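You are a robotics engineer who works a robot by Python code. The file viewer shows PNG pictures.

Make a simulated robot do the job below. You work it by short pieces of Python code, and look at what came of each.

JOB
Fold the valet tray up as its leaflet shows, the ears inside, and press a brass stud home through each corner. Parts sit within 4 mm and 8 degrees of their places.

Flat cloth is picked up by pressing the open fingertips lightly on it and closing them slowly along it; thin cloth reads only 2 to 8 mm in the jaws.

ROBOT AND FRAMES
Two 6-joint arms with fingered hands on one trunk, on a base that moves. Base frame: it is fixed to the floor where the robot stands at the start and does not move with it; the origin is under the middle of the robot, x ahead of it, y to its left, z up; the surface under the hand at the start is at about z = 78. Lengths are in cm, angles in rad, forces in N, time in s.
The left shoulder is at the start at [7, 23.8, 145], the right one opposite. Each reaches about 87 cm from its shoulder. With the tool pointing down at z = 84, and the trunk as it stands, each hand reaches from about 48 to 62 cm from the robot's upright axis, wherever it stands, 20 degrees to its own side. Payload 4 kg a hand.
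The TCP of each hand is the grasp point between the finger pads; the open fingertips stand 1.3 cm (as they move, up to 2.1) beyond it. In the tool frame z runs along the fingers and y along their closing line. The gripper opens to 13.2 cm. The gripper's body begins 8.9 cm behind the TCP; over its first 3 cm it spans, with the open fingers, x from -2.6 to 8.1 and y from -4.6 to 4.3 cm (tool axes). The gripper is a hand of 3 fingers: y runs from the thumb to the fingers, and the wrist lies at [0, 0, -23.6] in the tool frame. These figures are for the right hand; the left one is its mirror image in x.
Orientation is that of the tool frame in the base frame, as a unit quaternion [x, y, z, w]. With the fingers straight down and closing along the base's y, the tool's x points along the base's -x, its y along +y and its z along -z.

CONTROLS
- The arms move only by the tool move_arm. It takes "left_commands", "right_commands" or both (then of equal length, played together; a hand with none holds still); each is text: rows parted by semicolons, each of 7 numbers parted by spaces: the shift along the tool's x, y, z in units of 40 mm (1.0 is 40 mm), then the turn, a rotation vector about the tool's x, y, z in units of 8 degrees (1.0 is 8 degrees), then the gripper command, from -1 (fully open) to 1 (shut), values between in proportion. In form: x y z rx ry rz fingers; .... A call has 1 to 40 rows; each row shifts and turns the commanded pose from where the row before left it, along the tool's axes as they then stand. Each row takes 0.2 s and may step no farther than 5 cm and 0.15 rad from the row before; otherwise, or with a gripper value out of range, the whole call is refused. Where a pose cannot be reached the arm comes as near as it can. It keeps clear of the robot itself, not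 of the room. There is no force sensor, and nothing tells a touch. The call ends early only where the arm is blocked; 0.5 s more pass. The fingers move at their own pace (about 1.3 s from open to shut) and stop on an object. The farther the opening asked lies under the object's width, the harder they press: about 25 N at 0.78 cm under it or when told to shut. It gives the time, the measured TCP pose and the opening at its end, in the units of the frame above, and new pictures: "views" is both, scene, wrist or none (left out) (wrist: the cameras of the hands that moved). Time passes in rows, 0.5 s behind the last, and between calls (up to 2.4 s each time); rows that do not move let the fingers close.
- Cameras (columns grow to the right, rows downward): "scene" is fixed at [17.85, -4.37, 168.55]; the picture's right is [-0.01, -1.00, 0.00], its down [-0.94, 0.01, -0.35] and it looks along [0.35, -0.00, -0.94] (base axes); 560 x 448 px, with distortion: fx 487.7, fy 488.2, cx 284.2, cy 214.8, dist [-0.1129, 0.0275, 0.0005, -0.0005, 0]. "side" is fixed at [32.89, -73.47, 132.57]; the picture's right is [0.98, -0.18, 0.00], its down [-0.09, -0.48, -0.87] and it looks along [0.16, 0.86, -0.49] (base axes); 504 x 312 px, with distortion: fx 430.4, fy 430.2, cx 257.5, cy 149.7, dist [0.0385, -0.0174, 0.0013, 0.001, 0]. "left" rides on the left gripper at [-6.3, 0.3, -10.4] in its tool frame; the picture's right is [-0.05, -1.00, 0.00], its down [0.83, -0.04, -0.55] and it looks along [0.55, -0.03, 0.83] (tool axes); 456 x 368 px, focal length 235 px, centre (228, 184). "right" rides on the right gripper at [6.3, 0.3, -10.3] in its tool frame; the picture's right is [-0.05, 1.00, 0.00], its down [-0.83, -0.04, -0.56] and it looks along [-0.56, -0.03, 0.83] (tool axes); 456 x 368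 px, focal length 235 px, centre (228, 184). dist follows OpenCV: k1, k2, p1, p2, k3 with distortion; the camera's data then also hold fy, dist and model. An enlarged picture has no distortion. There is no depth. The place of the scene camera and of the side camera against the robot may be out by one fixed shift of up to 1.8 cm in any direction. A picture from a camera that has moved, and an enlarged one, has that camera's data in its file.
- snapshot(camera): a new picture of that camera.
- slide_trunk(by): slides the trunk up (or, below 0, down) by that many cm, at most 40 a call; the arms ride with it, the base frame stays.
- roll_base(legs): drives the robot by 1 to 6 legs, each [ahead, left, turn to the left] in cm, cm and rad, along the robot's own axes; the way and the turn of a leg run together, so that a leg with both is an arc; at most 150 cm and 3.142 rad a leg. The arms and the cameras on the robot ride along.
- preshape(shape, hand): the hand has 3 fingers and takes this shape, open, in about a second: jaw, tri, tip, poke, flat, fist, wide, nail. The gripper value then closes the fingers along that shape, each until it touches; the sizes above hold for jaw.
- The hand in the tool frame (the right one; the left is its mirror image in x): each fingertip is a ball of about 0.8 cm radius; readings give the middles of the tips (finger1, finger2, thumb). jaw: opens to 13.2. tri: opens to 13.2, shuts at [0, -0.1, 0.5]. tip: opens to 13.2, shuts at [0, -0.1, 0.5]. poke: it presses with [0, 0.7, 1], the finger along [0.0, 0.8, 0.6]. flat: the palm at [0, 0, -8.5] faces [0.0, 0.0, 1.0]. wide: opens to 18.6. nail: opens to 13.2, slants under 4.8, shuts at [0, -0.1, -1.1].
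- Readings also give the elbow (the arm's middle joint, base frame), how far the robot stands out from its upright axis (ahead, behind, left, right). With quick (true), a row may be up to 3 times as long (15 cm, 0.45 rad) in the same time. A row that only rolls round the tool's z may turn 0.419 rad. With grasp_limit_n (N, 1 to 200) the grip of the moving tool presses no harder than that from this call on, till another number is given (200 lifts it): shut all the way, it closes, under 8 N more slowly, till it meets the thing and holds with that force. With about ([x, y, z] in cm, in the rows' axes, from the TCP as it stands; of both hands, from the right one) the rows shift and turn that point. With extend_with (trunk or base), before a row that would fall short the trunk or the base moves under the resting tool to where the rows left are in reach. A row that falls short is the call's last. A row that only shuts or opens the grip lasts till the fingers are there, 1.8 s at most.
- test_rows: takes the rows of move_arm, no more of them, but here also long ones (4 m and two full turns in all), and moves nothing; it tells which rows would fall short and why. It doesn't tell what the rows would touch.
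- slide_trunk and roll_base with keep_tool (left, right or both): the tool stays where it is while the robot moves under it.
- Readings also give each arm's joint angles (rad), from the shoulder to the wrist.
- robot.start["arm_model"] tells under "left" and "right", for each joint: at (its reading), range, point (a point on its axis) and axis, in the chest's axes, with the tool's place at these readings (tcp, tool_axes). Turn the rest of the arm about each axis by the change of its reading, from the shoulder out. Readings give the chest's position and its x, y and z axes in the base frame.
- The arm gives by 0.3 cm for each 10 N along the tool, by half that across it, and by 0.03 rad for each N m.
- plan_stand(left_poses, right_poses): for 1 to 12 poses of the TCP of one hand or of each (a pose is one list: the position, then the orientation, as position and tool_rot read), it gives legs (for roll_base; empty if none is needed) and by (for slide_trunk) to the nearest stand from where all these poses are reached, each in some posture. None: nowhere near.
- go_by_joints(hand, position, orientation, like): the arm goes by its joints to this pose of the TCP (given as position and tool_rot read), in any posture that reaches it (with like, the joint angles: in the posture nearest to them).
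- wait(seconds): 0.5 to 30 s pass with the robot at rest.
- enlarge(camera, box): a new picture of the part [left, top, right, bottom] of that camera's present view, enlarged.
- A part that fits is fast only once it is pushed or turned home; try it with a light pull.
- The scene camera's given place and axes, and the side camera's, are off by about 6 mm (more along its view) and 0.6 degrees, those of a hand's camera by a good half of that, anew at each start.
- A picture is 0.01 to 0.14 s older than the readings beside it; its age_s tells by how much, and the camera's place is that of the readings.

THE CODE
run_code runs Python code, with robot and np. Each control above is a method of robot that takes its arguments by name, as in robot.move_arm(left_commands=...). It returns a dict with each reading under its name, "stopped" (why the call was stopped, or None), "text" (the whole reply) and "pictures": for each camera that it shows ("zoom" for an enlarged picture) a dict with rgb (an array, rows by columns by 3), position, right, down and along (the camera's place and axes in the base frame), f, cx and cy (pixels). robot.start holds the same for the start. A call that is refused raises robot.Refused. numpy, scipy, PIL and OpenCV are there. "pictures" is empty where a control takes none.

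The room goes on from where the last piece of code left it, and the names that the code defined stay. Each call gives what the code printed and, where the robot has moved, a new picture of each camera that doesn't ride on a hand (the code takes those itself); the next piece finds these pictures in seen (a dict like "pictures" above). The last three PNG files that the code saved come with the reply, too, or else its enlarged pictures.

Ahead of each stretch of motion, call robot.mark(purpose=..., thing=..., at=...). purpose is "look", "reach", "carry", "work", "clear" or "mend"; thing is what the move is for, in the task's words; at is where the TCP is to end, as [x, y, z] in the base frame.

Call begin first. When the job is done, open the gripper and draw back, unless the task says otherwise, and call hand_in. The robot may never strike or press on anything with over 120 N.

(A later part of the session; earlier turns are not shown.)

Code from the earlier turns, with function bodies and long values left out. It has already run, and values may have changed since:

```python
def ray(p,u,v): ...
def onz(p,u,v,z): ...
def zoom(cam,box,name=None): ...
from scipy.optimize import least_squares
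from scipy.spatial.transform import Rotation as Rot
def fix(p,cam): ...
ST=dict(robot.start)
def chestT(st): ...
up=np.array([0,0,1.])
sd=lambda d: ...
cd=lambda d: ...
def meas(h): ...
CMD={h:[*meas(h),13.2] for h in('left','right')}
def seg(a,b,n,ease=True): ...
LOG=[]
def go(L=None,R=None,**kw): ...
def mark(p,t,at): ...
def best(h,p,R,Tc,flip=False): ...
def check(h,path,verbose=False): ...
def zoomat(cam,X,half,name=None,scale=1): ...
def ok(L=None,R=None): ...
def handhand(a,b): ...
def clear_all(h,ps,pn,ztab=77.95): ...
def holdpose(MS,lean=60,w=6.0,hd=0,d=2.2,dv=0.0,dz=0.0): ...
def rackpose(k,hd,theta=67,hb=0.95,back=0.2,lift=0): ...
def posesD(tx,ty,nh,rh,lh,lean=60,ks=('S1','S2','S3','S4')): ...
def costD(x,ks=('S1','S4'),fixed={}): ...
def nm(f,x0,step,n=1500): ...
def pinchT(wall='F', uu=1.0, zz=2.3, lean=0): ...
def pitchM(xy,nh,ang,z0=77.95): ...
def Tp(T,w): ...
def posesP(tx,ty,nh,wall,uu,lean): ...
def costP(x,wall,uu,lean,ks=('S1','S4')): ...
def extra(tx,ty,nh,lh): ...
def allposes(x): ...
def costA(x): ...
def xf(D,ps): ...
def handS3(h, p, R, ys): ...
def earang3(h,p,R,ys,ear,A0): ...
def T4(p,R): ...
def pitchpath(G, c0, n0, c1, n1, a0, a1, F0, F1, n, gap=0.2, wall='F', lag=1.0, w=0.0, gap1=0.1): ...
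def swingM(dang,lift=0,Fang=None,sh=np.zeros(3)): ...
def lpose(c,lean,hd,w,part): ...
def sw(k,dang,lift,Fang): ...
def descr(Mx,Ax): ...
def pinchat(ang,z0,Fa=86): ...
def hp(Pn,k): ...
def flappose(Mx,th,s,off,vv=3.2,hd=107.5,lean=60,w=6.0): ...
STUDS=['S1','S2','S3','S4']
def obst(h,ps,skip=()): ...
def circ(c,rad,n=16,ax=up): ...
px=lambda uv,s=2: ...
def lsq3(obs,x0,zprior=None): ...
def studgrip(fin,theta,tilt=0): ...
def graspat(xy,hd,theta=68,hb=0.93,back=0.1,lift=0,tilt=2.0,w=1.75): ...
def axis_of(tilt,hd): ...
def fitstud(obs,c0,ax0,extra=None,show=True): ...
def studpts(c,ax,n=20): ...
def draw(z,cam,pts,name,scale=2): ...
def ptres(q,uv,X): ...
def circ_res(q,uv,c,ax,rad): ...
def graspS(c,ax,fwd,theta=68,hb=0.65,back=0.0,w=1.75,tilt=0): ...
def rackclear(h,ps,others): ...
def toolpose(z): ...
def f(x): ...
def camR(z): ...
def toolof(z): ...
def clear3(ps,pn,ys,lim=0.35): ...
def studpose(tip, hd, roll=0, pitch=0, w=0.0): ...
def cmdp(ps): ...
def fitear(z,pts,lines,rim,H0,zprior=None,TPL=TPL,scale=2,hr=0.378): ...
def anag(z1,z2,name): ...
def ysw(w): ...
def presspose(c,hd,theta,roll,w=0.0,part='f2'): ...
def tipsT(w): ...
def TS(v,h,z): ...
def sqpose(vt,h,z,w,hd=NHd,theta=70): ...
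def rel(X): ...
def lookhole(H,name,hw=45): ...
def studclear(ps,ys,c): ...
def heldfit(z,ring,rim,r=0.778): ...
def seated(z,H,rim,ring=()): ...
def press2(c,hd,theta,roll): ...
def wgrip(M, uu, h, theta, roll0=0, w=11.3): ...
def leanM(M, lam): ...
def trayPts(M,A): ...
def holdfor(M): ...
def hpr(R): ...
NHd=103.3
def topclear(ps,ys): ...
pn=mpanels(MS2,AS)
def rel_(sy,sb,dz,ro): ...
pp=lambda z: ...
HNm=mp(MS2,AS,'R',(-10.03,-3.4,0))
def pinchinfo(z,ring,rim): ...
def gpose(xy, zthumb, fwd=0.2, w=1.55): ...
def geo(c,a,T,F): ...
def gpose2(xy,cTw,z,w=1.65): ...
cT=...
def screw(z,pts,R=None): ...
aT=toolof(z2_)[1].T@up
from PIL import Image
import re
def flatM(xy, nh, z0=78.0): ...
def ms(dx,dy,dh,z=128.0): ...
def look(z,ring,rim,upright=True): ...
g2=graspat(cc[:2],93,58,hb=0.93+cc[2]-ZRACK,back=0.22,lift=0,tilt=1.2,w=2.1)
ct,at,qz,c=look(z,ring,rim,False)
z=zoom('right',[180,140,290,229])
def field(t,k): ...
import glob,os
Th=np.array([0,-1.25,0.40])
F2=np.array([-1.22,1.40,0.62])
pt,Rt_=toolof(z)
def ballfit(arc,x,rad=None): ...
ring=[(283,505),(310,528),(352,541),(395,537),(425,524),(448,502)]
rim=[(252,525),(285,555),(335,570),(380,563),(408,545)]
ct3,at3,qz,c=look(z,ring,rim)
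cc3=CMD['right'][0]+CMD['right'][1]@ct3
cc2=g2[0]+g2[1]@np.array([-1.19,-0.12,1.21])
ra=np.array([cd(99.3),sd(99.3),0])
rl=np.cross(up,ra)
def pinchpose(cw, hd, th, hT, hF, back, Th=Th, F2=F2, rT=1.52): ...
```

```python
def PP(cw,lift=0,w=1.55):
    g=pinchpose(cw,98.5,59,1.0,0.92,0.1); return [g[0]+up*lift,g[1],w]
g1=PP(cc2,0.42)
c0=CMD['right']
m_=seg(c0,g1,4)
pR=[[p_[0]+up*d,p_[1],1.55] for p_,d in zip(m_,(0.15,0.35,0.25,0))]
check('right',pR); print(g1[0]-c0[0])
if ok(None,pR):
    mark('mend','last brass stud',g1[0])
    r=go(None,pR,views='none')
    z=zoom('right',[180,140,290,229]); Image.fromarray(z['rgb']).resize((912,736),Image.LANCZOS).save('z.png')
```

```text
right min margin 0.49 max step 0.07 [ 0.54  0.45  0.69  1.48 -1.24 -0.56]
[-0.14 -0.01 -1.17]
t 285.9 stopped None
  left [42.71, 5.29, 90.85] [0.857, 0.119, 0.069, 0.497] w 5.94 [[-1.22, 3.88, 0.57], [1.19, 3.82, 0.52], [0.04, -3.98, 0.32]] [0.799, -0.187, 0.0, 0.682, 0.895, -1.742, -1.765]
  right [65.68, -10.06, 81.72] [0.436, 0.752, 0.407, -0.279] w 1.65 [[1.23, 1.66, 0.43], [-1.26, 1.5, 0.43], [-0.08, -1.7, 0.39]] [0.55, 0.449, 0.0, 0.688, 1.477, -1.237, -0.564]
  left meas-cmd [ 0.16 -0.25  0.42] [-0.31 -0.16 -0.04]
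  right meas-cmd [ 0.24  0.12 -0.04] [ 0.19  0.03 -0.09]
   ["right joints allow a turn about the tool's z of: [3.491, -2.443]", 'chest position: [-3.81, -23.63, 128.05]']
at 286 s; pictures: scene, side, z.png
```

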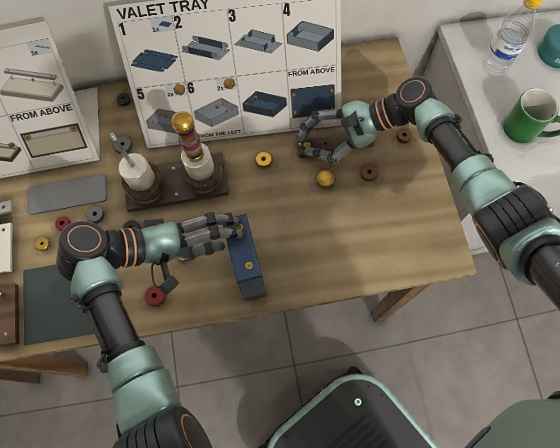

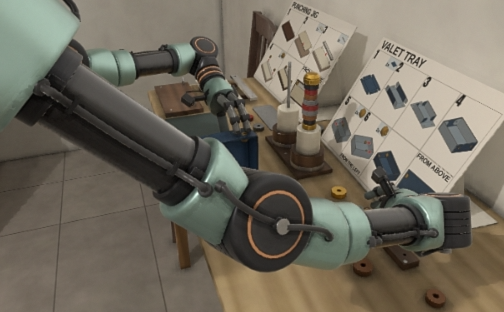

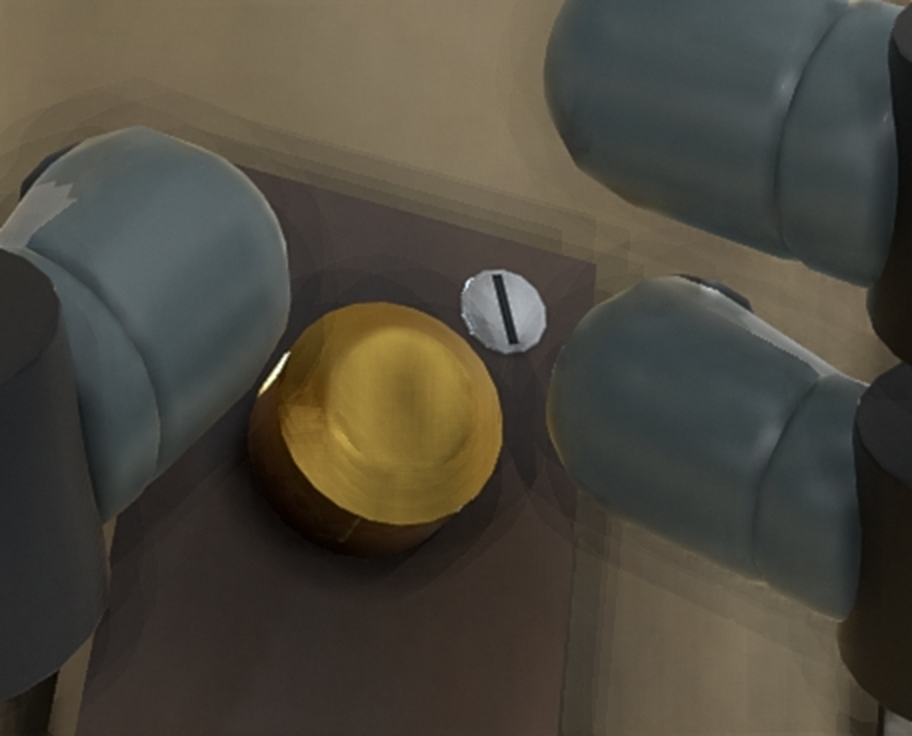

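```python
ring=[(280,400),(291,352),(325,317),(380,302),(430,313),(472,345),(498,392),(500,445),(478,490),(440,518),(395,525),(345,512),(305,478),(285,440)]
rim=[(247,445),(258,490),(290,530),(335,553),(380,557),(415,547)]
ct,at,qz,c=look(z,ring,rim)
for nm_,uv in[('cornerR',(596,264)),('edgeR',(558,735)),('edgeL',(77,735)),('screw',(504,311))]:
    X=onz(qz,*px(uv),c[2]); d=X-c; print(nm_,'along %.2f left %.2f'%(d@ra,d@rl))
tb=ballfit([(195,143),(250,178),(280,220),(290,275),(286,325)],0,0.9)[0]; fb=ballfit([(600,303),(562,345),(548,400),(555,448),(582,490)],-1.2,0.8)[0]; print(tb,fb)
geo(ct,at,[0,tb[0],tb[1]],[-1.2,fb[0],fb[1]]); geo(ct,at,Th,F2)
cc=CMD['right'][0]+CMD['right'][1]@ct; print(cc,cc2)
```

```text
stud [66.01 -9.9  79.51] tilt 1.6 hd -89.6 rms 0.007 max 0.015
stud [66.01 -9.92 79.52] tilt 0.1 hd -92.1 rms 0.010 max 0.023
tool [ 65.63 -10.05  81.76] ct [-1.86 -0.45  1.24] at [ 0.78  0.37 -0.51]
['h 1.35 r 1.90', 'h 1.59 r 1.50'] off-diameter 4.8
cornerR along 1.97 left -1.66
edgeR along -1.68 left -1.67
edgeL along -2.32 left 1.52
screw along 1.37 left -0.97
[-1.98 -0.54  0.85] [1.19 0.55 0.85]
['h 1.79 r 2.40', 'h 1.46 r 1.21'] off-diameter 20.8
['h 1.58 r 1.52', 'h 1.49 r 1.41'] off-diameter 5.9
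[ 65.83 -10.05  79.52] [65.8  -9.88 79.68]
at 286 s; pictures: none, as the robot has not moved
```

```python
pt,Rt_=toolof(z)
tb=ballfit([(195,143),(250,178),(280,220),(290,275),(286,325)],0,0.9)[0]; fb=ballfit([(600,303),(562,345),(548,400),(555,448),(582,490)],-1.2,0.8)[0]; print(tb,fb)
geo(ct,at,[0,tb[0],tb[1]],[-1.2,fb[0],fb[1]])
g2=PP(cc+up*0.06+rl*0.04,0); print(g2[0]-CMD['right'][0])
c0=CMD['right']; pR=[[np.r_[g2[0][:2],c0[0][2]-0.15],g2[1],1.55],[g2[0]+up*0.12,g2[1],1.55],g2]
mark('reach','last brass stud',g2[0])
r=go(None,pR,views='none')
z=zoom('right',[180,140,290,229]); Image.fromarray(z['rgb']).resize((912,736),Image.LANCZOS).save('z.png')
```

```text
[-1.6   0.54  0.85] [1.65 0.71 0.85]
['h 1.37 r 1.84', 'h 1.55 r 1.65'] off-diameter 11.4
[-0.01 -0.18 -0.51]
t 286.9 stopped None
  left [42.72, 5.29, 90.85] [0.857, 0.119, 0.069, 0.497] w 5.93 [[-1.22, 3.88, 0.57], [1.21, 3.75, 0.56], [0.04, -3.98, 0.32]] [0.799, -0.187, 0.0, 0.684, 0.897, -1.742, -1.765]
  right [65.68, -10.13, 81.21] [0.437, 0.752, 0.407, -0.279] w 1.65 [[1.23, 1.66, 0.43], [-1.26, 1.5, 0.43], [-0.08, -1.7, 0.39]] [0.559, 0.449, 0.0, 0.654, 1.482, -1.237, -0.59]
  left meas-cmd [ 0.17 -0.25  0.42] [-0.31 -0.16 -0.04]
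  right meas-cmd [ 0.25  0.23 -0.04] [ 0.16  0.08 -0.18]
   ["right joints allow a turn about the tool's z of: [3.491, -2.269]", 'chest position: [-3.8, -23.63, 128.06]']
at 287 s; pictures: scene, side, z.png
```

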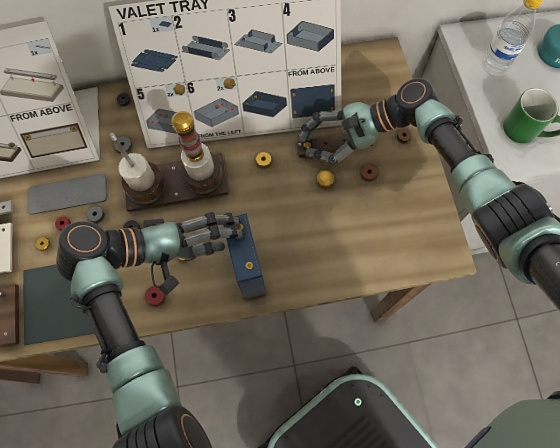

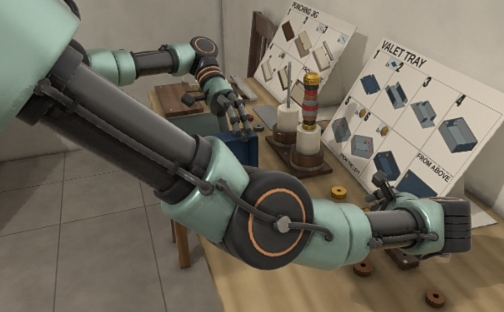

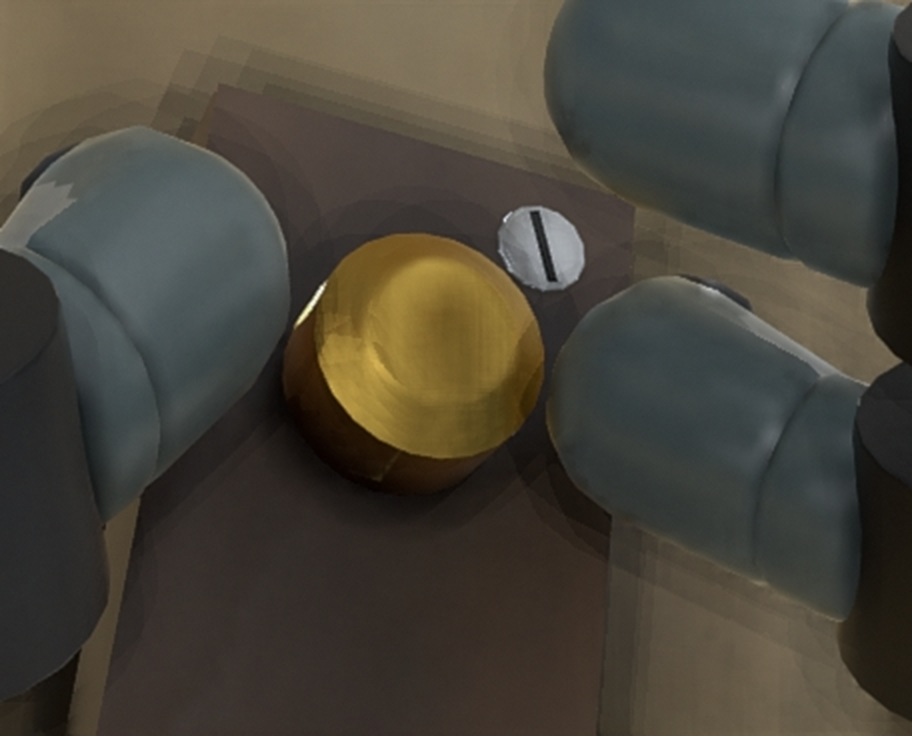

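```python
ring=[(316,330),(327,283),(360,248),(415,233),(468,243),(512,276),(540,325),(542,378),(520,424),(480,452),(435,458),(385,444),(343,410),(322,370)]
rim=[(284,378),(295,425),(328,465),(372,489),(418,493),(455,482)]
ct,at,qz,c=look(z,ring,rim)
geo(ct,at,[0,tb[0],tb[1]],[-1.2,fb[0],fb[1]]); geo(ct,at,Th,F2); geo(ct,at,[0,-1.3,0.6],[-1.2,1.48,0.76])
for nm_,uv in[('cornerL',(218,86)),('edgeR',(596,735)),('edgeL',(98,735)),('screw',(541,248))]:
    X=onz(qz,*px(uv),c[2]); d=X-c; print(nm_,'along %.2f left %.2f'%(d@ra,d@rl))
R_=meas('right')[1]
print('pinch line minus stud, along rack',[round((R_@(np.array(b)-ct))@ra,2) for b in(Th,F2,[0,-1.3,0.6],[-1.2,1.48,0.76])])
```

```text
stud [66.04 -9.74 79.43] tilt 2.7 hd -107.0 rms 0.005 max 0.008
stud [66.02 -9.78 79.46] tilt 0.1 hd -102.8 rms 0.012 max 0.028
tool [ 65.63 -10.23  81.2 ] ct [-1.34 -0.16  1.25] at [ 0.77  0.37 -0.52]
['h 0.86 r 1.99', 'h 1.10 r 1.50'] off-diameter 25.9
['h 0.88 r 1.90', 'h 1.06 r 1.58'] off-diameter 9.3
['h 1.08 r 1.60', 'h 0.99 r 1.37'] off-diameter 18.5
['h 0.96 r 1.61', 'h 0.97 r 1.42'] off-diameter 6.5
cornerL along 1.93 left 1.55
edgeR along -2.09 left -1.67
edgeL along -2.72 left 1.54
screw along 1.36 left -0.96
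pinch line minus stud, along rack [np.float64(-0.21), np.float64(-0.26), np.float64(-0.05), np.float64(-0.12)]
at 287 s; pictures: none, as the robot has not moved
```

```python
c0=CMD['right']; a=[c0[0]+ra*0.1-rl*0.1-up*0.13,c0[1],1.55]
pR=[a,a,[a[0],a[1],0.0]]+[[a[0]+up*d,a[1],0.0] for d in(0.07,0.15,0.25)]
mark('reach','last brass stud',a[0])
r=go(None,pR,views='none',grasp_limit_n=5)
z=zoom('right',[180,140,290,229]); Image.fromarray(z['rgb']).resize((912,736),Image.LANCZOS).save('z.png')
```

```text
t 288.8 stopped None
  left [42.72, 5.29, 90.85] [0.857, 0.119, 0.069, 0.497] w 5.96 [[-1.22, 3.88, 0.57], [1.21, 3.75, 0.56], [0.04, -3.98, 0.32]] [0.799, -0.187, 0.0, 0.682, 0.895, -1.742, -1.765]
  right [65.75, -10.09, 81.15] [0.436, 0.753, 0.406, -0.279] w 0.94 [[1.17, 0.62, 0.47], [-1.22, 1.24, 0.54], [-0.04, -1.34, 0.35]] [0.559, 0.447, 0.0, 0.66, 1.478, -1.237, -0.585]
  left meas-cmd [ 0.17 -0.25  0.42] [-0.31 -0.16 -0.04]
  right meas-cmd [ 0.24  0.16 -0.22] [ 0.06  0.05 -0.01]
   ["right joints allow a turn about the tool's z of: [3.491, -2.269]", 'chest position: [-3.81, -23.63, 128.06]']
at 289 s; pictures: scene, side, z.png
```

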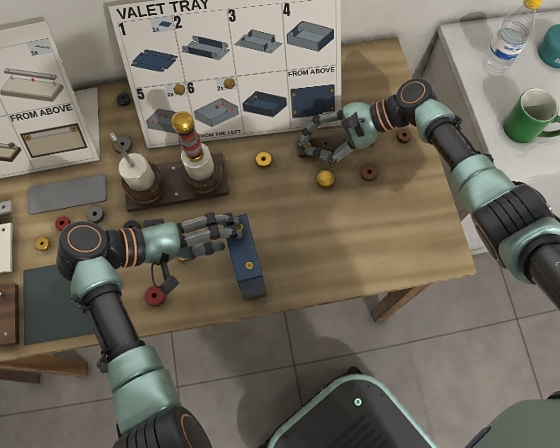

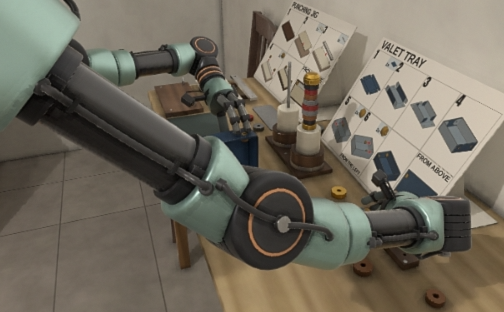

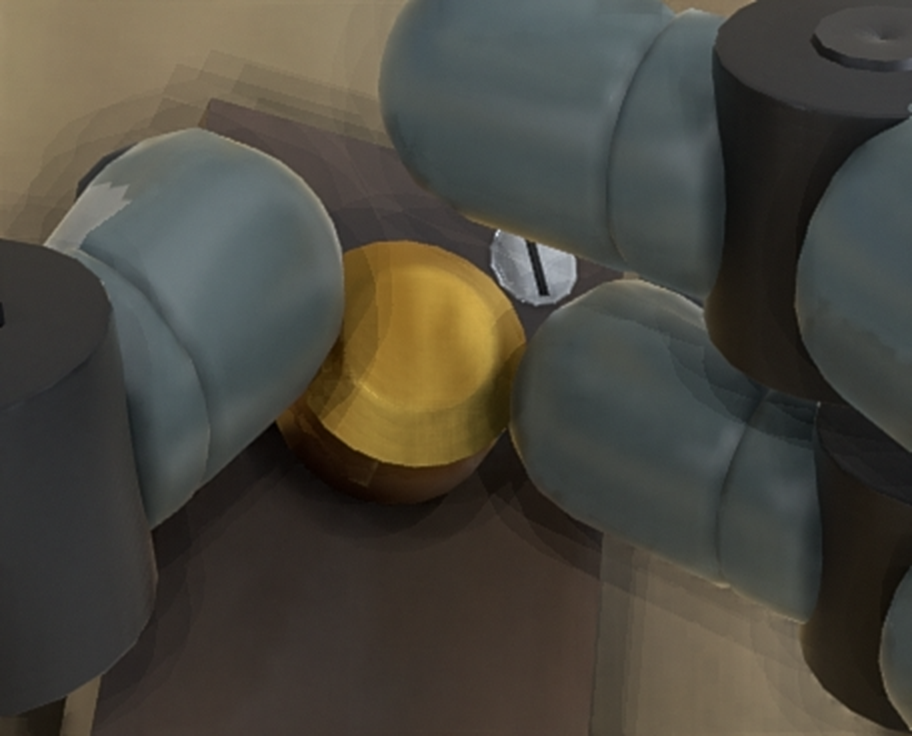

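```python
ring=[(345,253),(375,242),(410,241),(455,252),(497,284),(522,328),(503,432),(470,458),(420,467),(370,456),(332,430),(310,400)]
rim=[(278,425),(300,462),(340,492),(395,504),(440,496)]
ct,at,qz,c=look(z,ring,rim); pt,Rt_=toolof(z)
tb=ballfit([(250,146),(303,180),(333,222),(345,275),(341,325)],0,0.9)[0]; fb=ballfit([(562,305),(525,347),(511,402),(518,450),(545,492)],-1.2,0.8)[0]; print(tb,fb)
geo(ct,at,[0,tb[0],tb[1]],[-1.2,fb[0],fb[1]])
for nm_,uv in[('cornerL',(209,99)),('edgeR',(589,735)),('edgeL',(92,735)),('screw',(533,261))]:
    X=onz(qz,*px(uv),c[2]); d=X-c; print(nm_,'along %.2f left %.2f'%(d@ra,d@rl))
ctf,atf,_,_=look(z,ring,rim,False); geo(ctf,atf,[0,tb[0],tb[1]],[-1.2,fb[0],fb[1]])
```

```text
stud [66.02 -9.81 79.62] tilt 5.6 hd -149.8 rms 0.005 max 0.011
stud [65.96 -9.86 79.66] tilt 0.1 hd -123.9 rms 0.020 max 0.041
tool [ 65.66 -10.17  81.35] ct [-1.31 -0.27  1.12] at [ 0.77  0.37 -0.52]
['h 0.98 r 1.54', 'h 0.92 r 1.33'] off-diameter 16.4
[-1.27  0.47  0.85] [1.41 0.7  0.85]
['h 0.98 r 1.48', 'h 0.91 r 1.47'] off-diameter 3.6
cornerL along 1.89 left 1.48
edgeR along -1.99 left -1.72
edgeL along -2.62 left 1.46
screw along 1.32 left -1.01
stud [66.02 -9.81 79.62] tilt 5.6 hd -149.8 rms 0.005 max 0.011
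tool [ 65.66 -10.17  81.35] ct [-1.35 -0.22  1.18] at [ 0.79  0.28 -0.55]
['h 1.17 r 1.51', 'h 0.86 r 1.35'] off-diameter 16.9
['h 1.16 r 1.44', 'h 0.83 r 1.49'] off-diameter 4.1
at 289 s; pictures: none, as the robot has not moved
```

```python
z1=zoomat('scene',np.array([65.5,-9.9,80.0]),16,'s.png',2)
z2=zoomat('side',np.array([65.5,-9.9,80.0]),20,'d.png',2)
z3=zoom('right',[165,140,245,205]); Image.fromarray(z3['rgb']).resize((912,736),Image.LANCZOS).save('z.png')
```

```text
at 289 s; pictures: s.png, d.png, z.png
```

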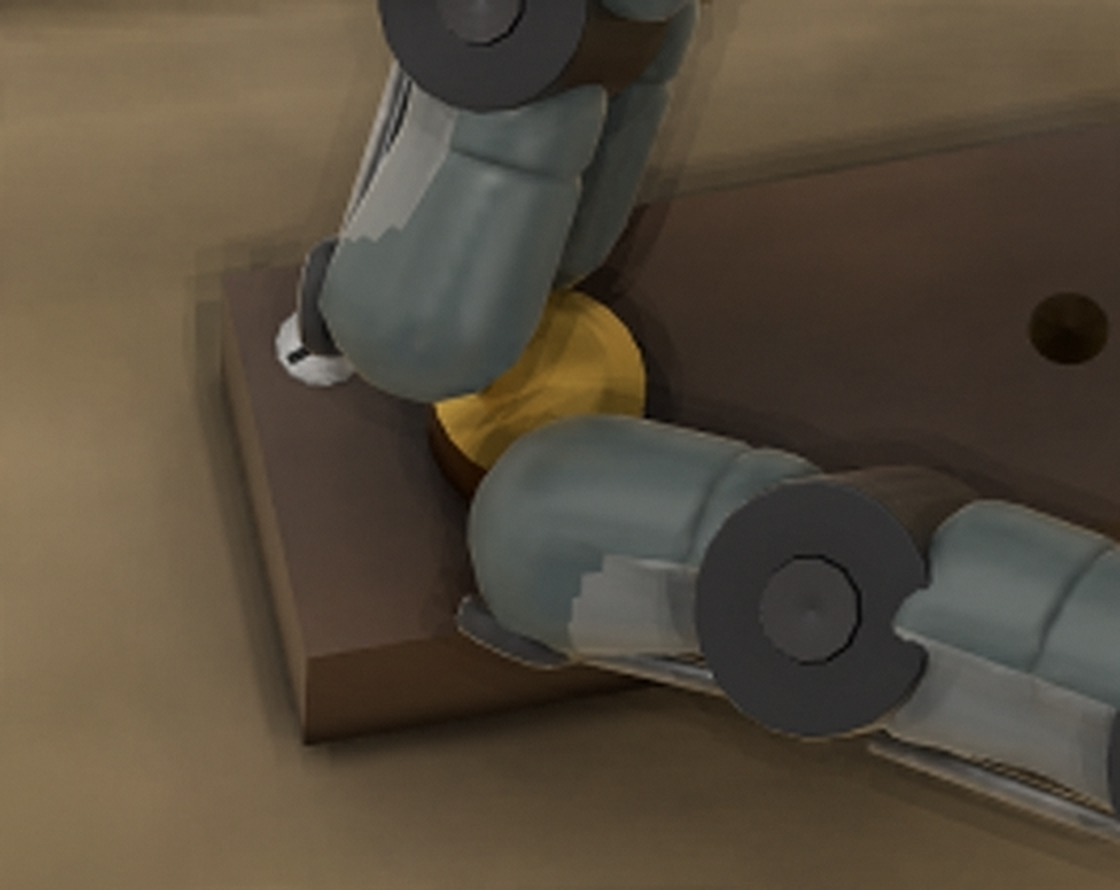

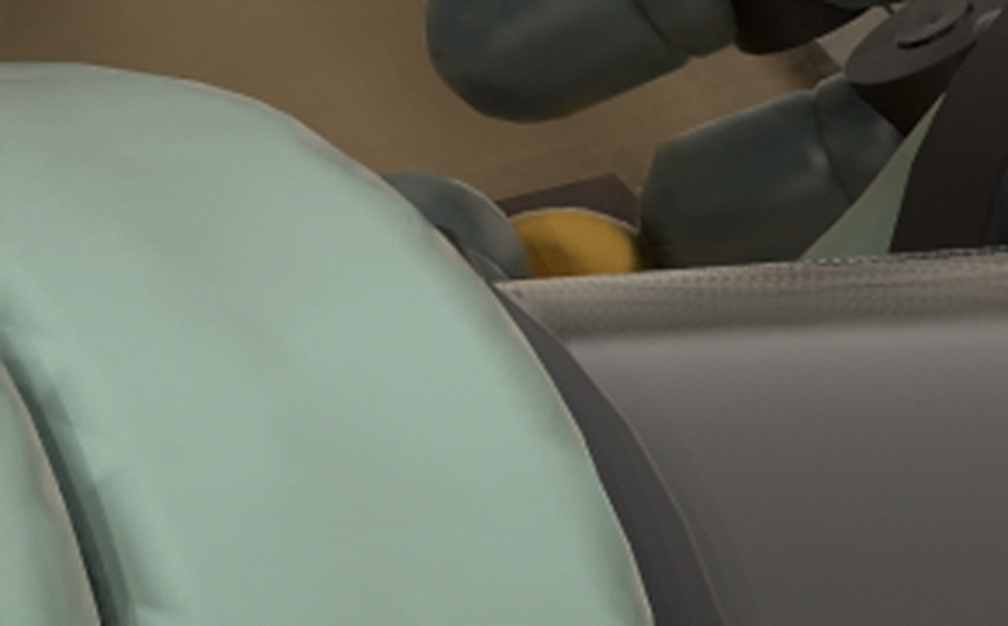

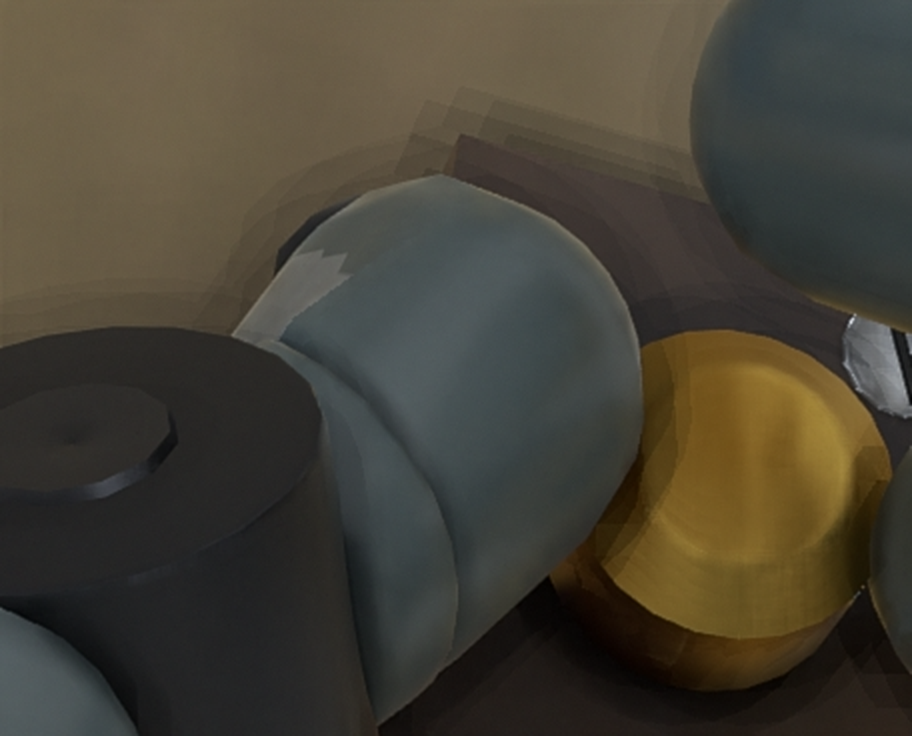

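```python
c0=CMD['right']; d=-rl*0.24-ra*0.05
pR=[[c0[0]+d*s,c0[1],0.0] for s in(0.5,1.0)]
mark('mend','last brass stud',pR[-1][0])
r=go(None,pR,views='none',grasp_limit_n=5)
z=zoom('right',[180,140,290,229]); Image.fromarray(z['rgb']).resize((912,736),Image.LANCZOS).save('z.png')
```

```text
t 289.7 stopped None
  left [42.7, 5.28, 90.85] [0.857, 0.119, 0.069, 0.497] w 5.97 [[-1.22, 3.88, 0.57], [1.18, 3.82, 0.48], [0.04, -3.98, 0.32]] [0.801, -0.187, 0.0, 0.681, 0.895, -1.742, -1.765]
  right [66.08, -10.12, 81.17] [0.435, 0.753, 0.407, -0.279] w 0.9 [[1.17, 0.62, 0.47], [-1.2, 1.13, 0.41], [-0.04, -1.34, 0.35]] [0.585, 0.445, 0.0, 0.614, 1.477, -1.243, -0.607]
  left meas-cmd [ 0.15 -0.26  0.42] [-0.31 -0.16 -0.04]
  right meas-cmd [ 0.32  0.14 -0.2 ] [ 0.17 -0.05  0.04]
   ["right joints allow a turn about the tool's z of: [3.491, -2.269]", 'chest position: [-3.85, -23.63, 128.06]']
at 290 s; pictures: scene, side, z.png
```

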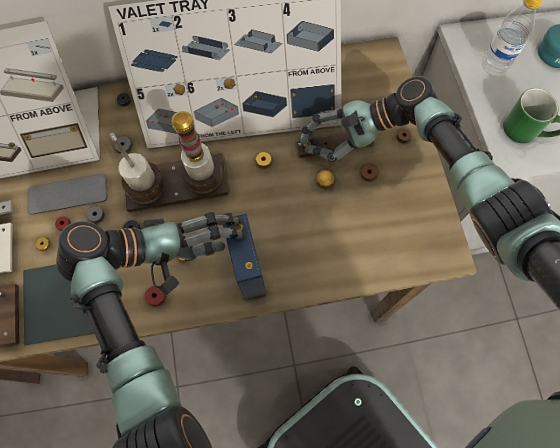

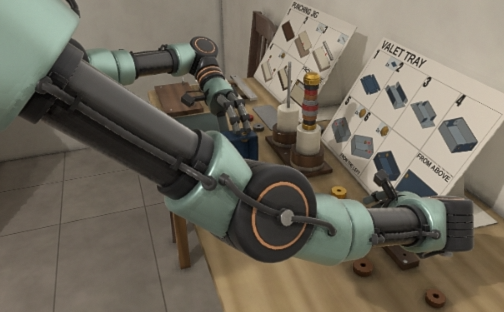

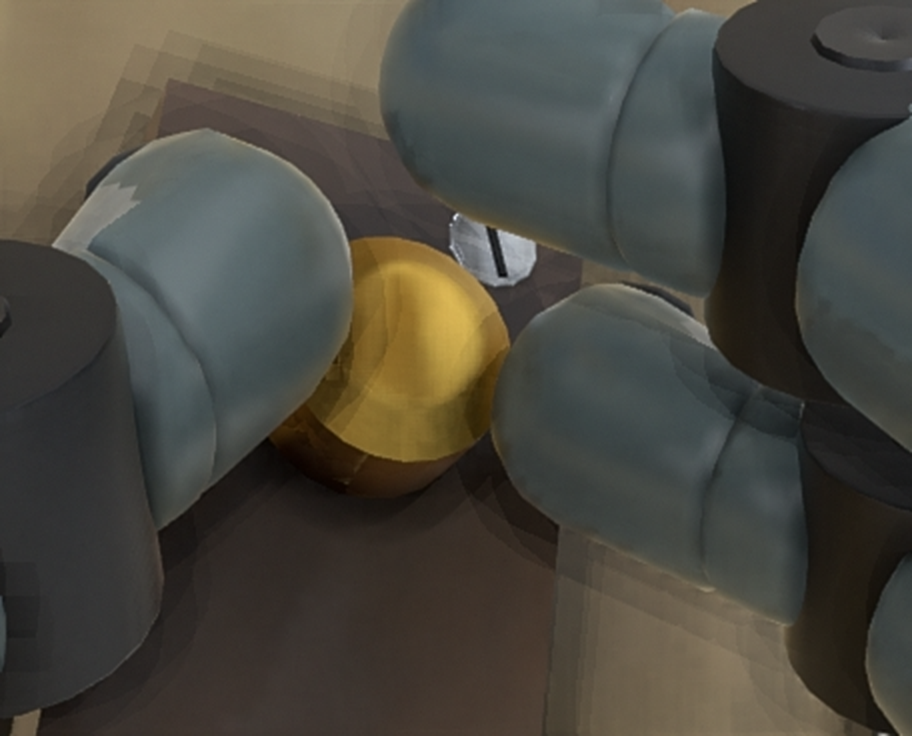

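```python
ring=[(352,241),(385,236),(430,245),(475,275),(503,320),(509,345),(484,432),(452,454),(405,462),(355,450),(322,425),(305,403)]
rim=[(270,440),(295,468),(335,490),(380,497),(420,488)]
ct,at,qz,c=look(z,ring,rim); pt,Rt_=toolof(z)
tb=ballfit([(260,146),(312,181),(342,223),(353,275),(349,325)],0,0.9)[0]; fb=ballfit([(545,308),(507,350),(492,405),(499,453),(526,495)],-1.2,0.8)[0]; print(tb,fb)
geo(ct,at,[0,tb[0],tb[1]],[-1.2,fb[0],fb[1]])
for nm_,uv in[('cornerL',(167,79)),('edgeR',(542,735)),('edgeL',(38,735)),('screw',(492,243))]:
    X=onz(qz,*px(uv),c[2]); d=X-c; print(nm_,'along %.2f left %.2f'%(d@ra,d@rl))
ctf,atf,_,_=look(z,ring,rim,False); geo(ctf,atf,[0,tb[0],tb[1]],[-1.2,fb[0],fb[1]])
```

```text
stud [66.26 -9.86 79.53] tilt 2.3 hd -100.1 rms 0.005 max 0.010
stud [66.25 -9.9  79.57] tilt 0.1 hd -93.3 rms 0.012 max 0.027
tool [ 66.04 -10.28  81.4 ] ct [-1.36 -0.38  1.25] at [ 0.77  0.37 -0.51]
['h 1.13 r 1.48', 'h 1.11 r 1.33'] off-diameter 28.1
[-1.22  0.47  0.85] [1.29 0.67 0.85]
['h 1.14 r 1.36', 'h 1.03 r 1.44'] off-diameter 11.5
cornerL along 1.97 left 1.70
edgeR along -2.09 left -1.52
edgeL along -2.73 left 1.69
screw along 1.39 left -0.81
stud [66.26 -9.86 79.53] tilt 2.3 hd -100.1 rms 0.005 max 0.010
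tool [ 66.04 -10.28  81.4 ] ct [-1.37 -0.37  1.3 ] at [ 0.76  0.35 -0.55]
['h 1.19 r 1.49', 'h 1.15 r 1.33'] off-diameter 27.9
['h 1.20 r 1.37', 'h 1.06 r 1.43'] off-diameter 11.4
at 290 s; pictures: none, as the robot has not moved
```

```python
cc=CMD['right'][0]+CMD['right'][1]@ct; print('stud cmd frame',cc)
Tc=chestT(ST)
for th in(59,63,66,69):
    for hd in(88,93,98):
        g=pinchpose(cc,hd,th,0.95,0.86,0.1)
        X_,r_,N_=handS3('right',g[0],g[1],(0.55,1.45,-1.40)); D=X_-cc
        out=[np.round([d@ra,d@rl,d[2]],2) for n_,d in zip(N_,D) if n_ in('tnail',) and d[2]<0.3]
        print(th,hd,'m %.2f'%best('right',g[0],g[1],Tc)[1],out,[x for x in obst('right',g,skip=STUDS) if x[0]<1.3 and x[2]!='rack'],{k:v for k,v in rackclear('right',g,[]).items() if 'nail' not in k})
    for dh in(38,44,50):
        g=pinchpose(HNm+up*0.35,NHd+dh,th,1.0,0.86,0.1)
        print('    N',dh,'m %.2f'%best('right',g[0],g[1],Tc)[1],clear3(g,pn,(0.55,1.4,-1.25)),handhand(CMD['left'],g))
```

```text
stud cmd frame [65.97 -9.88 79.54]
59 88 m 0.74 [array([ 0.78,  1.67, -0.15]), array([0.22, 2.17, 0.07])] [(0.43, 't2', 'cap'), (1.19, 'tnail', 'table')] {}
59 93 m 0.61 [array([ 0.63,  1.73, -0.15]), array([0.03, 2.18, 0.07])] [(0.81, 't2', 'cap'), (1.19, 'tnail', 'table')] {}
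59 98 m 0.44 [array([ 0.48,  1.78, -0.15]), array([-0.16,  2.18,  0.07])] [(1.19, 'tnail', 'table'), (1.26, 't1', 'cap')] {}
    N 38 m 0.30 [(-0.16, 'tnail', 'wallN'), (-0.04, 't0tip', 'wallN'), (0.0, 't0', 'wallN'), (0.22, 'tnail', 'earRN'), (0.3, 'f2nail', 'earRN'), (0.33, 'f1nail', 'wallN')] (3.57, 't0tip', 'f12')
    N 44 m 0.23 [(-0.17, 'tnail', 'wallN'), (0.08, 't0tip', 'wallN'), (0.17, 't0', 'wallN'), (0.21, 'f1nail', 'wallN'), (0.22, 'tnail', 'earRN'), (0.3, 'f2nail', 'earRN')] (3.21, 't0tip', 'f12')
    N 50 m 0.18 [(-0.09, 'tnail', 'wallN'), (0.11, 'f1nail', 'wallN'), (0.13, 'f21', 'base'), (0.2, 't0tip', 'wallN'), (0.22, 'tnail', 'earRN'), (0.27, 'f20', 'base'), (0.3, 'f2nail', 'earRN'), (0.34, 'f10tip', 'wallN'), (0.35, 't0', 'wallN')] (2.87, 't0tip', 'f12')
63 88 m 0.68 [array([ 0.85,  1.65, -0.11]), array([0.29, 2.16, 0.06])] [(0.2, 't2', 'cap'), (1.22, 'tnail', 'table')] {}
63 93 m 0.53 [array([ 0.7 ,  1.72, -0.11]), array([0.1 , 2.18, 0.06])] [(0.63, 't2', 'cap'), (1.22, 'tnail', 'table')] {}
63 98 m 0.31 [array([ 0.55,  1.77, -0.11]), array([-0.09,  2.18,  0.06])] [(1.15, 't1', 'cap'), (1.22, 'tnail', 'table')] {}
    N 38 m 0.30 [(-0.16, 'tnail', 'wallN'), (-0.04, 't0tip', 'wallN'), (0.0, 't0', 'wallN'), (0.26, 'tnail', 'earRN'), (0.34, 'f2nail', 'earRN')] (3.83, 't0tip', 'f12')
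    N 44 m 0.23 [(-0.15, 'tnail', 'wallN'), (0.08, 't0tip', 'wallN'), (0.17, 't0', 'wallN'), (0.26, 'tnail', 'earRN'), (0.29, 'f1nail', 'wallN'), (0.34, 'f2nail', 'earRN')] (3.43, 't0tip', 'f12')
    N 50 m 0.18 [(-0.1, 'tnail', 'wallN'), (0.19, 'f1nail', 'wallN'), (0.2, 'f21', 'base'), (0.2, 't0tip', 'wallN'), (0.26, 'tnail', 'earRN'), (0.33, 'f20', 'base'), (0.34, 'f2nail', 'earRN')] (3.04, 't0tip', 'f12')
66 88 m 0.63 [array([ 0.91,  1.64, -0.07]), array([0.33, 2.15, 0.06])] [(0.04, 't2', 'cap'), (1.25, 'tnail', 'table')] {}
66 93 m 0.46 [array([ 0.76,  1.71, -0.07]), array([0.14, 2.17, 0.06])] [(0.53, 't2', 'cap'), (1.25, 'tnail', 'table')] {}
66 98 m 0.15 [array([ 0.61,  1.77, -0.07]), array([-0.05,  2.18,  0.06])] [(1.07, 't2', 'cap'), (1.25, 'tnail', 'table')] {}
    N 38 m 0.30 [(-0.16, 'tnail', 'wallN'), (-0.04, 't0tip', 'wallN'), (0.01, 't0', 'wallN'), (0.3, 'tnail', 'earRN')] (4.02, 'tnail', 'f11')
    N 44 m 0.24 [(-0.15, 'tnail', 'wallN'), (0.08, 't0tip', 'wallN'), (0.17, 't0', 'wallN'), (0.3, 'tnail', 'earRN'), (0.35, 'f1nail', 'wallN')] (3.61, 't0tip', 'f12')
    N 50 m 0.19 [(-0.11, 'tnail', 'wallN'), (0.2, 't0tip', 'wallN'), (0.25, 'f21', 'base'), (0.26, 'f1nail', 'wallN'), (0.3, 'tnail', 'earRN')] (3.2, 't0tip', 'f12')
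69 88 m 0.56 [array([ 0.96,  1.63, -0.04]), array([0.38, 2.14, 0.06])] [(-0.09, 't2', 'cap'), (1.29, 'tnail', 'table')] {}
69 93 m 0.36 [array([ 0.81,  1.7 , -0.04]), array([0.19, 2.17, 0.06])] [(0.44, 't2', 'cap'), (1.29, 'tnail', 'table')] {}
69 98 m -0.44 [array([ 0.66,  1.77, -0.04]), array([0.  , 2.18, 0.06])] [(1.01, 't2', 'cap'), (1.29, 'tnail', 'table')] {}
    N 38 m 0.30 [(-0.16, 'tnail', 'wallN'), (-0.04, 't0tip', 'wallN'), (0.01, 't0', 'wallN'), (0.34, 'tnail', 'earRN'), (1.11, 't1', 'table'), (1.19, 't2', 'table')] (4.17, 'tnail', 'f11')
    N 44 m 0.23 [(-0.15, 'tnail', 'wallN'), (0.08, 't0tip', 'wallN'), (0.18, 't0', 'wallN'), (0.34, 'tnail', 'earRN'), (1.11, 't1', 'table'), (1.19, 't2', 'table')] (3.8, 'tnail', 'f11')
    N 50 m 0.19 [(-0.11, 'tnail', 'wallN'), (0.2, 't0tip', 'wallN'), (0.3, 'f21', 'base'), (0.33, 'f1nail', 'wallN'), (0.34, 'tnail', 'earRN'), (1.11, 't1', 'table'), (1.19, 't2', 'table')] (3.37, 't0tip', 'f12')
at 290 s; pictures: none, as the robot has not moved
```

```python
def PP(cw,lift=0,w=1.55):
    g=pinchpose(cw,94,66.5,1.0,0.84,0.1,rT=1.57); return [g[0]+up*lift,g[1],w]
c0=CMD['right']; g1=PP(cc,0.38); a=[c0[0]+up*0.05,c0[1],1.6]
pR=[a]+[[p_[0],p_[1],1.6] for p_ in seg(a,g1,3)]
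check('right',pR); print(g1[0]-c0[0],obst('right',PP(cc),skip=STUDS)[:3])
if ok(None,pR):
    mark('mend','last brass stud',g1[0])
    r=go(None,pR,views='none')
    z=zoom('right',[180,140,290,229]); Image.fromarray(z['rgb']).resize((912,736),Image.LANCZOS).save('z.png')
```

```text
right min margin 0.41 max step 0.08 [ 0.53  0.45  0.61  1.66 -1.2  -0.64]
[-0.19  0.01  0.16] [(0.3, 't0tip', 'rack'), (0.64, 't2', 'cap'), (1.31, 'tnail', 'table')]
t 291.4 stopped None
  left [42.71, 5.28, 90.85] [0.857, 0.119, 0.069, 0.497] w 5.97 [[-1.22, 3.88, 0.57], [1.18, 3.82, 0.48], [0.04, -3.98, 0.32]] [0.799, -0.187, 0.0, 0.682, 0.895, -1.742, -1.765]
  right [65.85, -10.14, 81.45] [0.457, 0.702, 0.453, -0.305] w 1.47 [[1.19, 1.42, 0.47], [-1.18, 1.65, 0.49], [0.01, -1.66, 0.33]] [0.531, 0.449, 0.0, 0.611, 1.66, -1.199, -0.642]
  left meas-cmd [ 0.16 -0.26  0.42] [-0.31 -0.16 -0.04]
  right meas-cmd [ 0.28  0.11 -0.08] [-0.15  0.18  0.15]
   ["right joints allow a turn about the tool's z of: [3.665, -2.269]", 'chest position: [-3.81, -23.64, 128.06]']
at 291 s; pictures: scene, side, z.png
```

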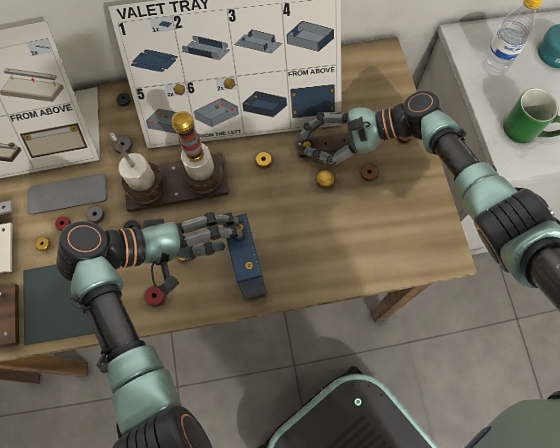

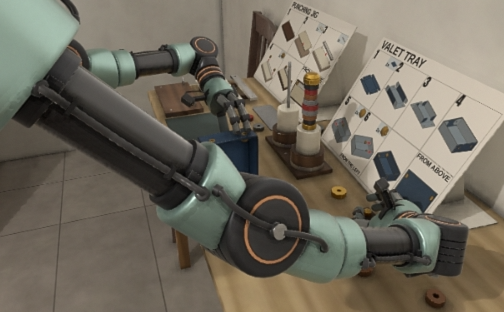

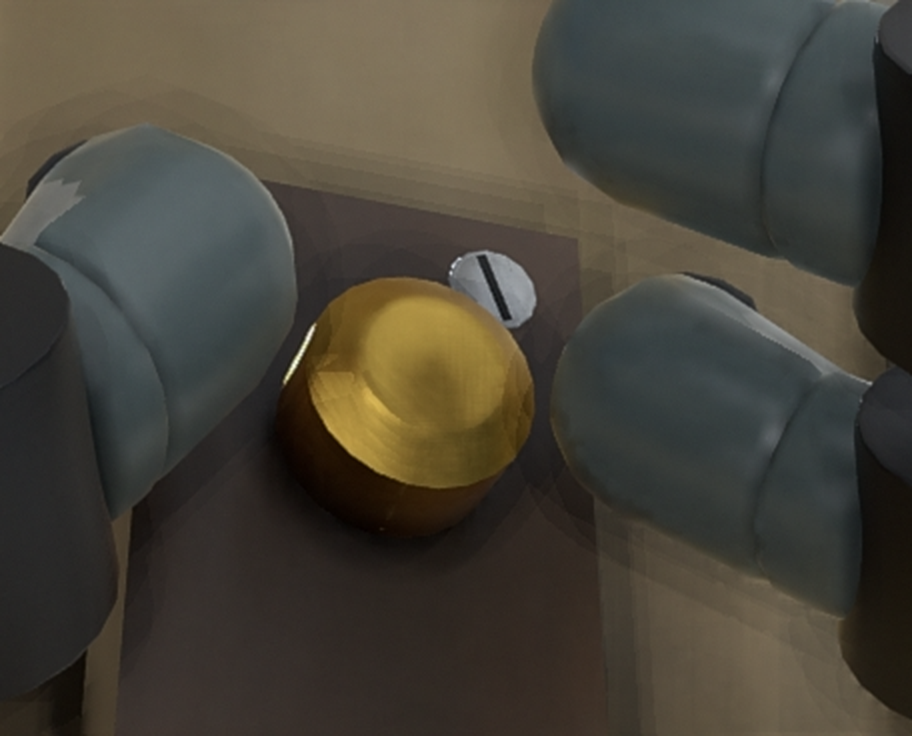

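```python
ring=[(307,370),(318,325),(352,291),(410,277),(462,289),(506,325),(532,375),(531,425),(508,464),(470,484),(430,487),(380,473),(340,443),(316,408)]
rim=[(275,425),(288,470),(322,508),(368,531),(412,537),(452,527)]
ct,at,qz,c=look(z,ring,rim); pt,Rt_=toolof(z)
tb=ballfit([(200,142),(255,177),(286,220),(297,275),(293,325)],0,0.9)[0]; fb=ballfit([(604,302),(566,344),(552,399),(559,447),(586,489)],-1.2,0.8)[0]; print(tb,fb)
geo(ct,at,[0,tb[0],tb[1]],[-1.2,fb[0],fb[1]]); geo(ct,at,Th,F2)
for nm_,uv in[('cornerR',(578,239)),('edgeR',(612,735)),('edgeL',(116,735)),('screw',(492,289))]:
    X=onz(qz,*px(uv),c[2]); d=X-c; print(nm_,'along %.2f left %.2f'%(d@ra,d@rl))
ccn=CMD['right'][0]+CMD['right'][1]@ct; print(ccn,cc); print(PP(ccn)[0]-CMD['right'][0])
```

```text
stud [66.26 -9.69 79.46] tilt 1.8 hd -109.9 rms 0.008 max 0.016
stud [66.24 -9.73 79.5 ] tilt 0.1 hd -106.7 rms 0.011 max 0.021
tool [ 65.81 -10.13  81.42] ct [-1.65 -0.22  1.12] at [ 0.84  0.36 -0.4 ]
['h 1.21 r 2.00', 'h 1.32 r 1.55'] off-diameter 13.8
[-1.56  0.54  0.85] [1.68 0.71 0.85]
['h 1.15 r 1.88', 'h 1.22 r 1.58'] off-diameter 0.8
['h 1.32 r 1.60', 'h 1.15 r 1.33'] off-diameter 9.6
cornerR along 1.95 left -1.52
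edgeR along -1.97 left -1.54
edgeL along -2.33 left 1.69
screw along 1.36 left -0.81
[66.   -9.86 79.61] [65.97 -9.88 79.54]
[ 0.03  0.03 -0.31]
at 291 s; pictures: none, as the robot has not moved
```

```python
c0=CMD['right']; a=[c0[0]+np.array([0.03,0.0,-0.37]),c0[1],1.6]
pR=[[c0[0]+(a[0]-c0[0])*0.6,c0[1],1.6],a]
mark('reach','last brass stud',a[0])
r=go(None,pR,views='none')
z=zoom('right',[180,140,290,229]); Image.fromarray(z['rgb']).resize((912,736),Image.LANCZOS).save('z.png')
```

```text
t 292.2 stopped None
  left [42.72, 5.3, 90.87] [0.857, 0.119, 0.069, 0.497] w 5.94 [[-1.22, 3.88, 0.57], [1.23, 3.8, 0.6], [0.04, -3.98, 0.32]] [0.799, -0.187, 0.0, 0.682, 0.897, -1.742, -1.765]
  right [65.92, -10.01, 81.11] [0.458, 0.7, 0.454, -0.305] w 1.46 [[1.19, 1.6, 0.49], [-1.18, 1.65, 0.49], [0.01, -1.66, 0.33]] [0.546, 0.443, 0.0, 0.576, 1.66, -1.201, -0.665]
  left meas-cmd [ 0.17 -0.24  0.44] [-0.31 -0.16 -0.04]
  right meas-cmd [ 0.32  0.24 -0.05] [ 0.    0.25 -0.07]
   ["right joints allow a turn about the tool's z of: [3.665, -2.269]", 'chest position: [-3.82, -23.63, 128.06]']
at 292 s; pictures: scene, side, z.png
```

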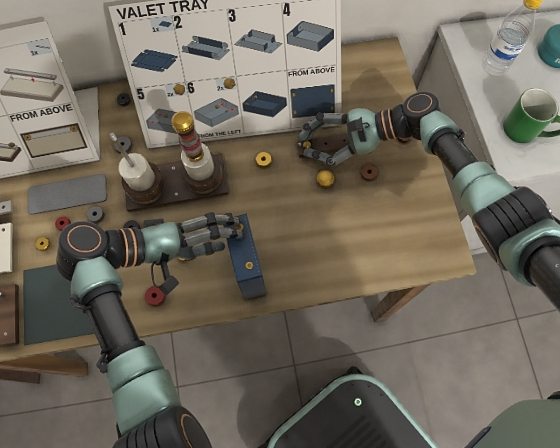

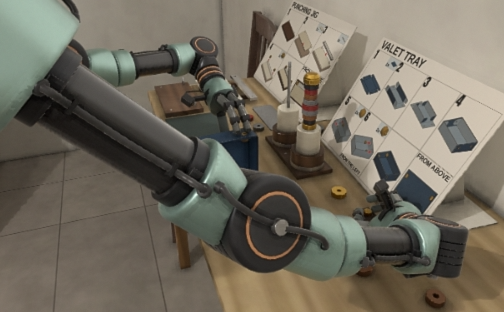

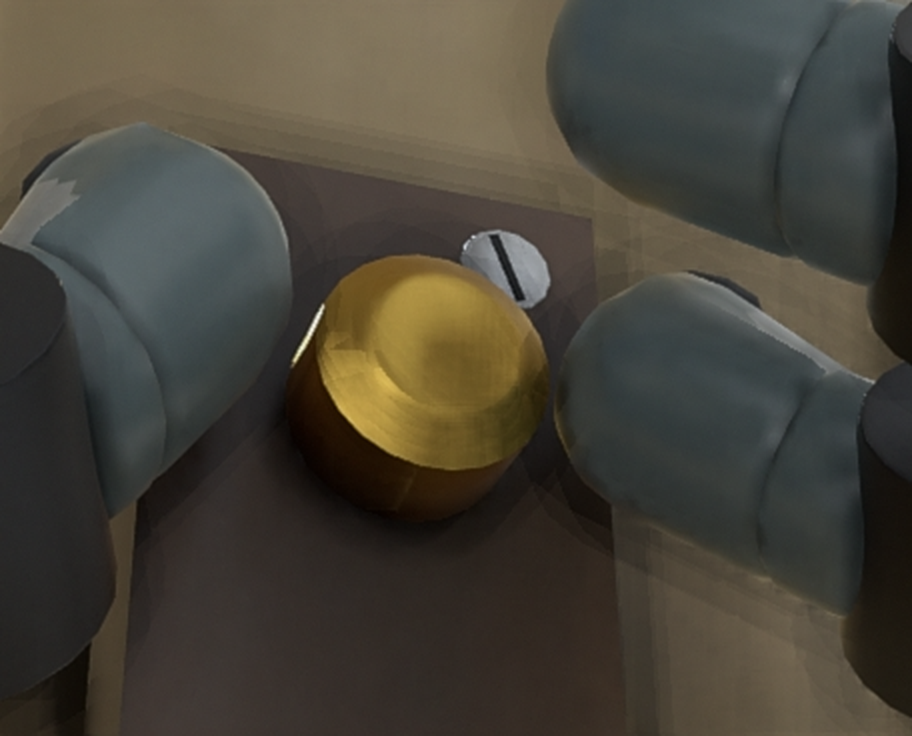

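```python
ring=[(317,350),(328,303),(363,268),(421,254),(474,267),(519,303),(546,355),(545,405),(521,445),(483,466),(442,469),(391,455),(350,424),(326,388)]
rim=[(286,405),(299,452),(334,490),(380,514),(424,520),(465,509)]
ct,at,qz,c=look(z,ring,rim); pt,Rt_=toolof(z)
tb=ballfit([(197,142),(250,177),(281,220),(292,275),(288,325)],0,0.9)[0]; fb=ballfit([(607,300),(569,342),(555,397),(562,445),(589,487)],-1.2,0.8)[0]; print(tb,fb)
geo(ct,at,[0,tb[0],tb[1]],[-1.2,fb[0],fb[1]]); geo(ct,at,Th,F2)
for nm_,uv in[('cornerR',(592,218)),('edgeR',(628,735)),('edgeL',(120,735)),('screw',(506,269))]:
    X=onz(qz,*px(uv),c[2]); d=X-c; print(nm_,'along %.2f left %.2f'%(d@ra,d@rl))
R_=meas('right')[1]; f94=np.array([cd(94),sd(94),0])
print('pinch minus stud, forward',[round((R_@(np.array(b)-ct))@f94,2) for b in(Th,F2,[0,-1.3,0.58],[-1.2,1.48,0.74])])
```

```text
stud [66.23 -9.73 79.46] tilt 2.7 hd -112.2 rms 0.006 max 0.010
stud [66.21 -9.79 79.5 ] tilt 0.1 hd -107.9 rms 0.013 max 0.024
tool [ 65.79 -10.17  81.15] ct [-1.42 -0.13  1.01] at [ 0.84  0.35 -0.4 ]
['h 0.94 r 1.99', 'h 1.04 r 1.56'] off-diameter 13.4
[-1.59  0.55  0.85] [1.7  0.74 0.85]
['h 0.86 r 1.90', 'h 0.94 r 1.61'] off-diameter 0.6
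['h 1.05 r 1.59', 'h 0.87 r 1.34'] off-diameter 9.1
cornerR along 1.96 left -1.52
edgeR along -2.06 left -1.53
edgeL along -2.43 left 1.70
screw along 1.36 left -0.82
pinch minus stud, forward [np.float64(-0.12), np.float64(-0.12), np.float64(0.04), np.float64(0.01)]
at 292 s; pictures: none, as the robot has not moved
```

```python
c0=CMD['right']
pR=[[c0[0],c0[1],0.0]]+[[c0[0]+up*d-rl*e,c0[1],0.0] for d,e in((0.25,0.03),(0.6,0.05),(1.1,0.05),(1.7,0.05))]
mark('carry','last brass stud',pR[-1][0])
r=go(None,pR,views='none',grasp_limit_n=5)
z=zoom('right',[180,140,290,229]); Image.fromarray(z['rgb']).resize((912,736),Image.LANCZOS).save('z.png')
```

```text
t 293.7 stopped None
  left [42.71, 5.28, 90.85] [0.857, 0.119, 0.069, 0.497] w 5.95 [[-1.22, 3.88, 0.57], [1.26, 3.75, 0.5], [0.04, -3.98, 0.32]] [0.801, -0.187, 0.0, 0.682, 0.895, -1.742, -1.765]
  right [65.69, -10.23, 82.76] [0.459, 0.701, 0.453, -0.304] w 0.61 [[1.16, 0.54, 0.39], [-1.22, 1.26, 0.59], [-0.05, -1.28, 0.39]] [0.487, 0.464, 0.0, 0.723, 1.655, -1.192, -0.562]
  left meas-cmd [ 0.16 -0.26  0.42] [-0.31 -0.16 -0.04]
  right meas-cmd [ 0.05  0.01 -0.1 ] [-0.22  0.24 -0.12]
   ["right joints allow a turn about the tool's z of: [3.491, -2.443]", 'chest position: [-3.81, -23.65, 128.05]']
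at 294 s; pictures: scene, side, z.png
```

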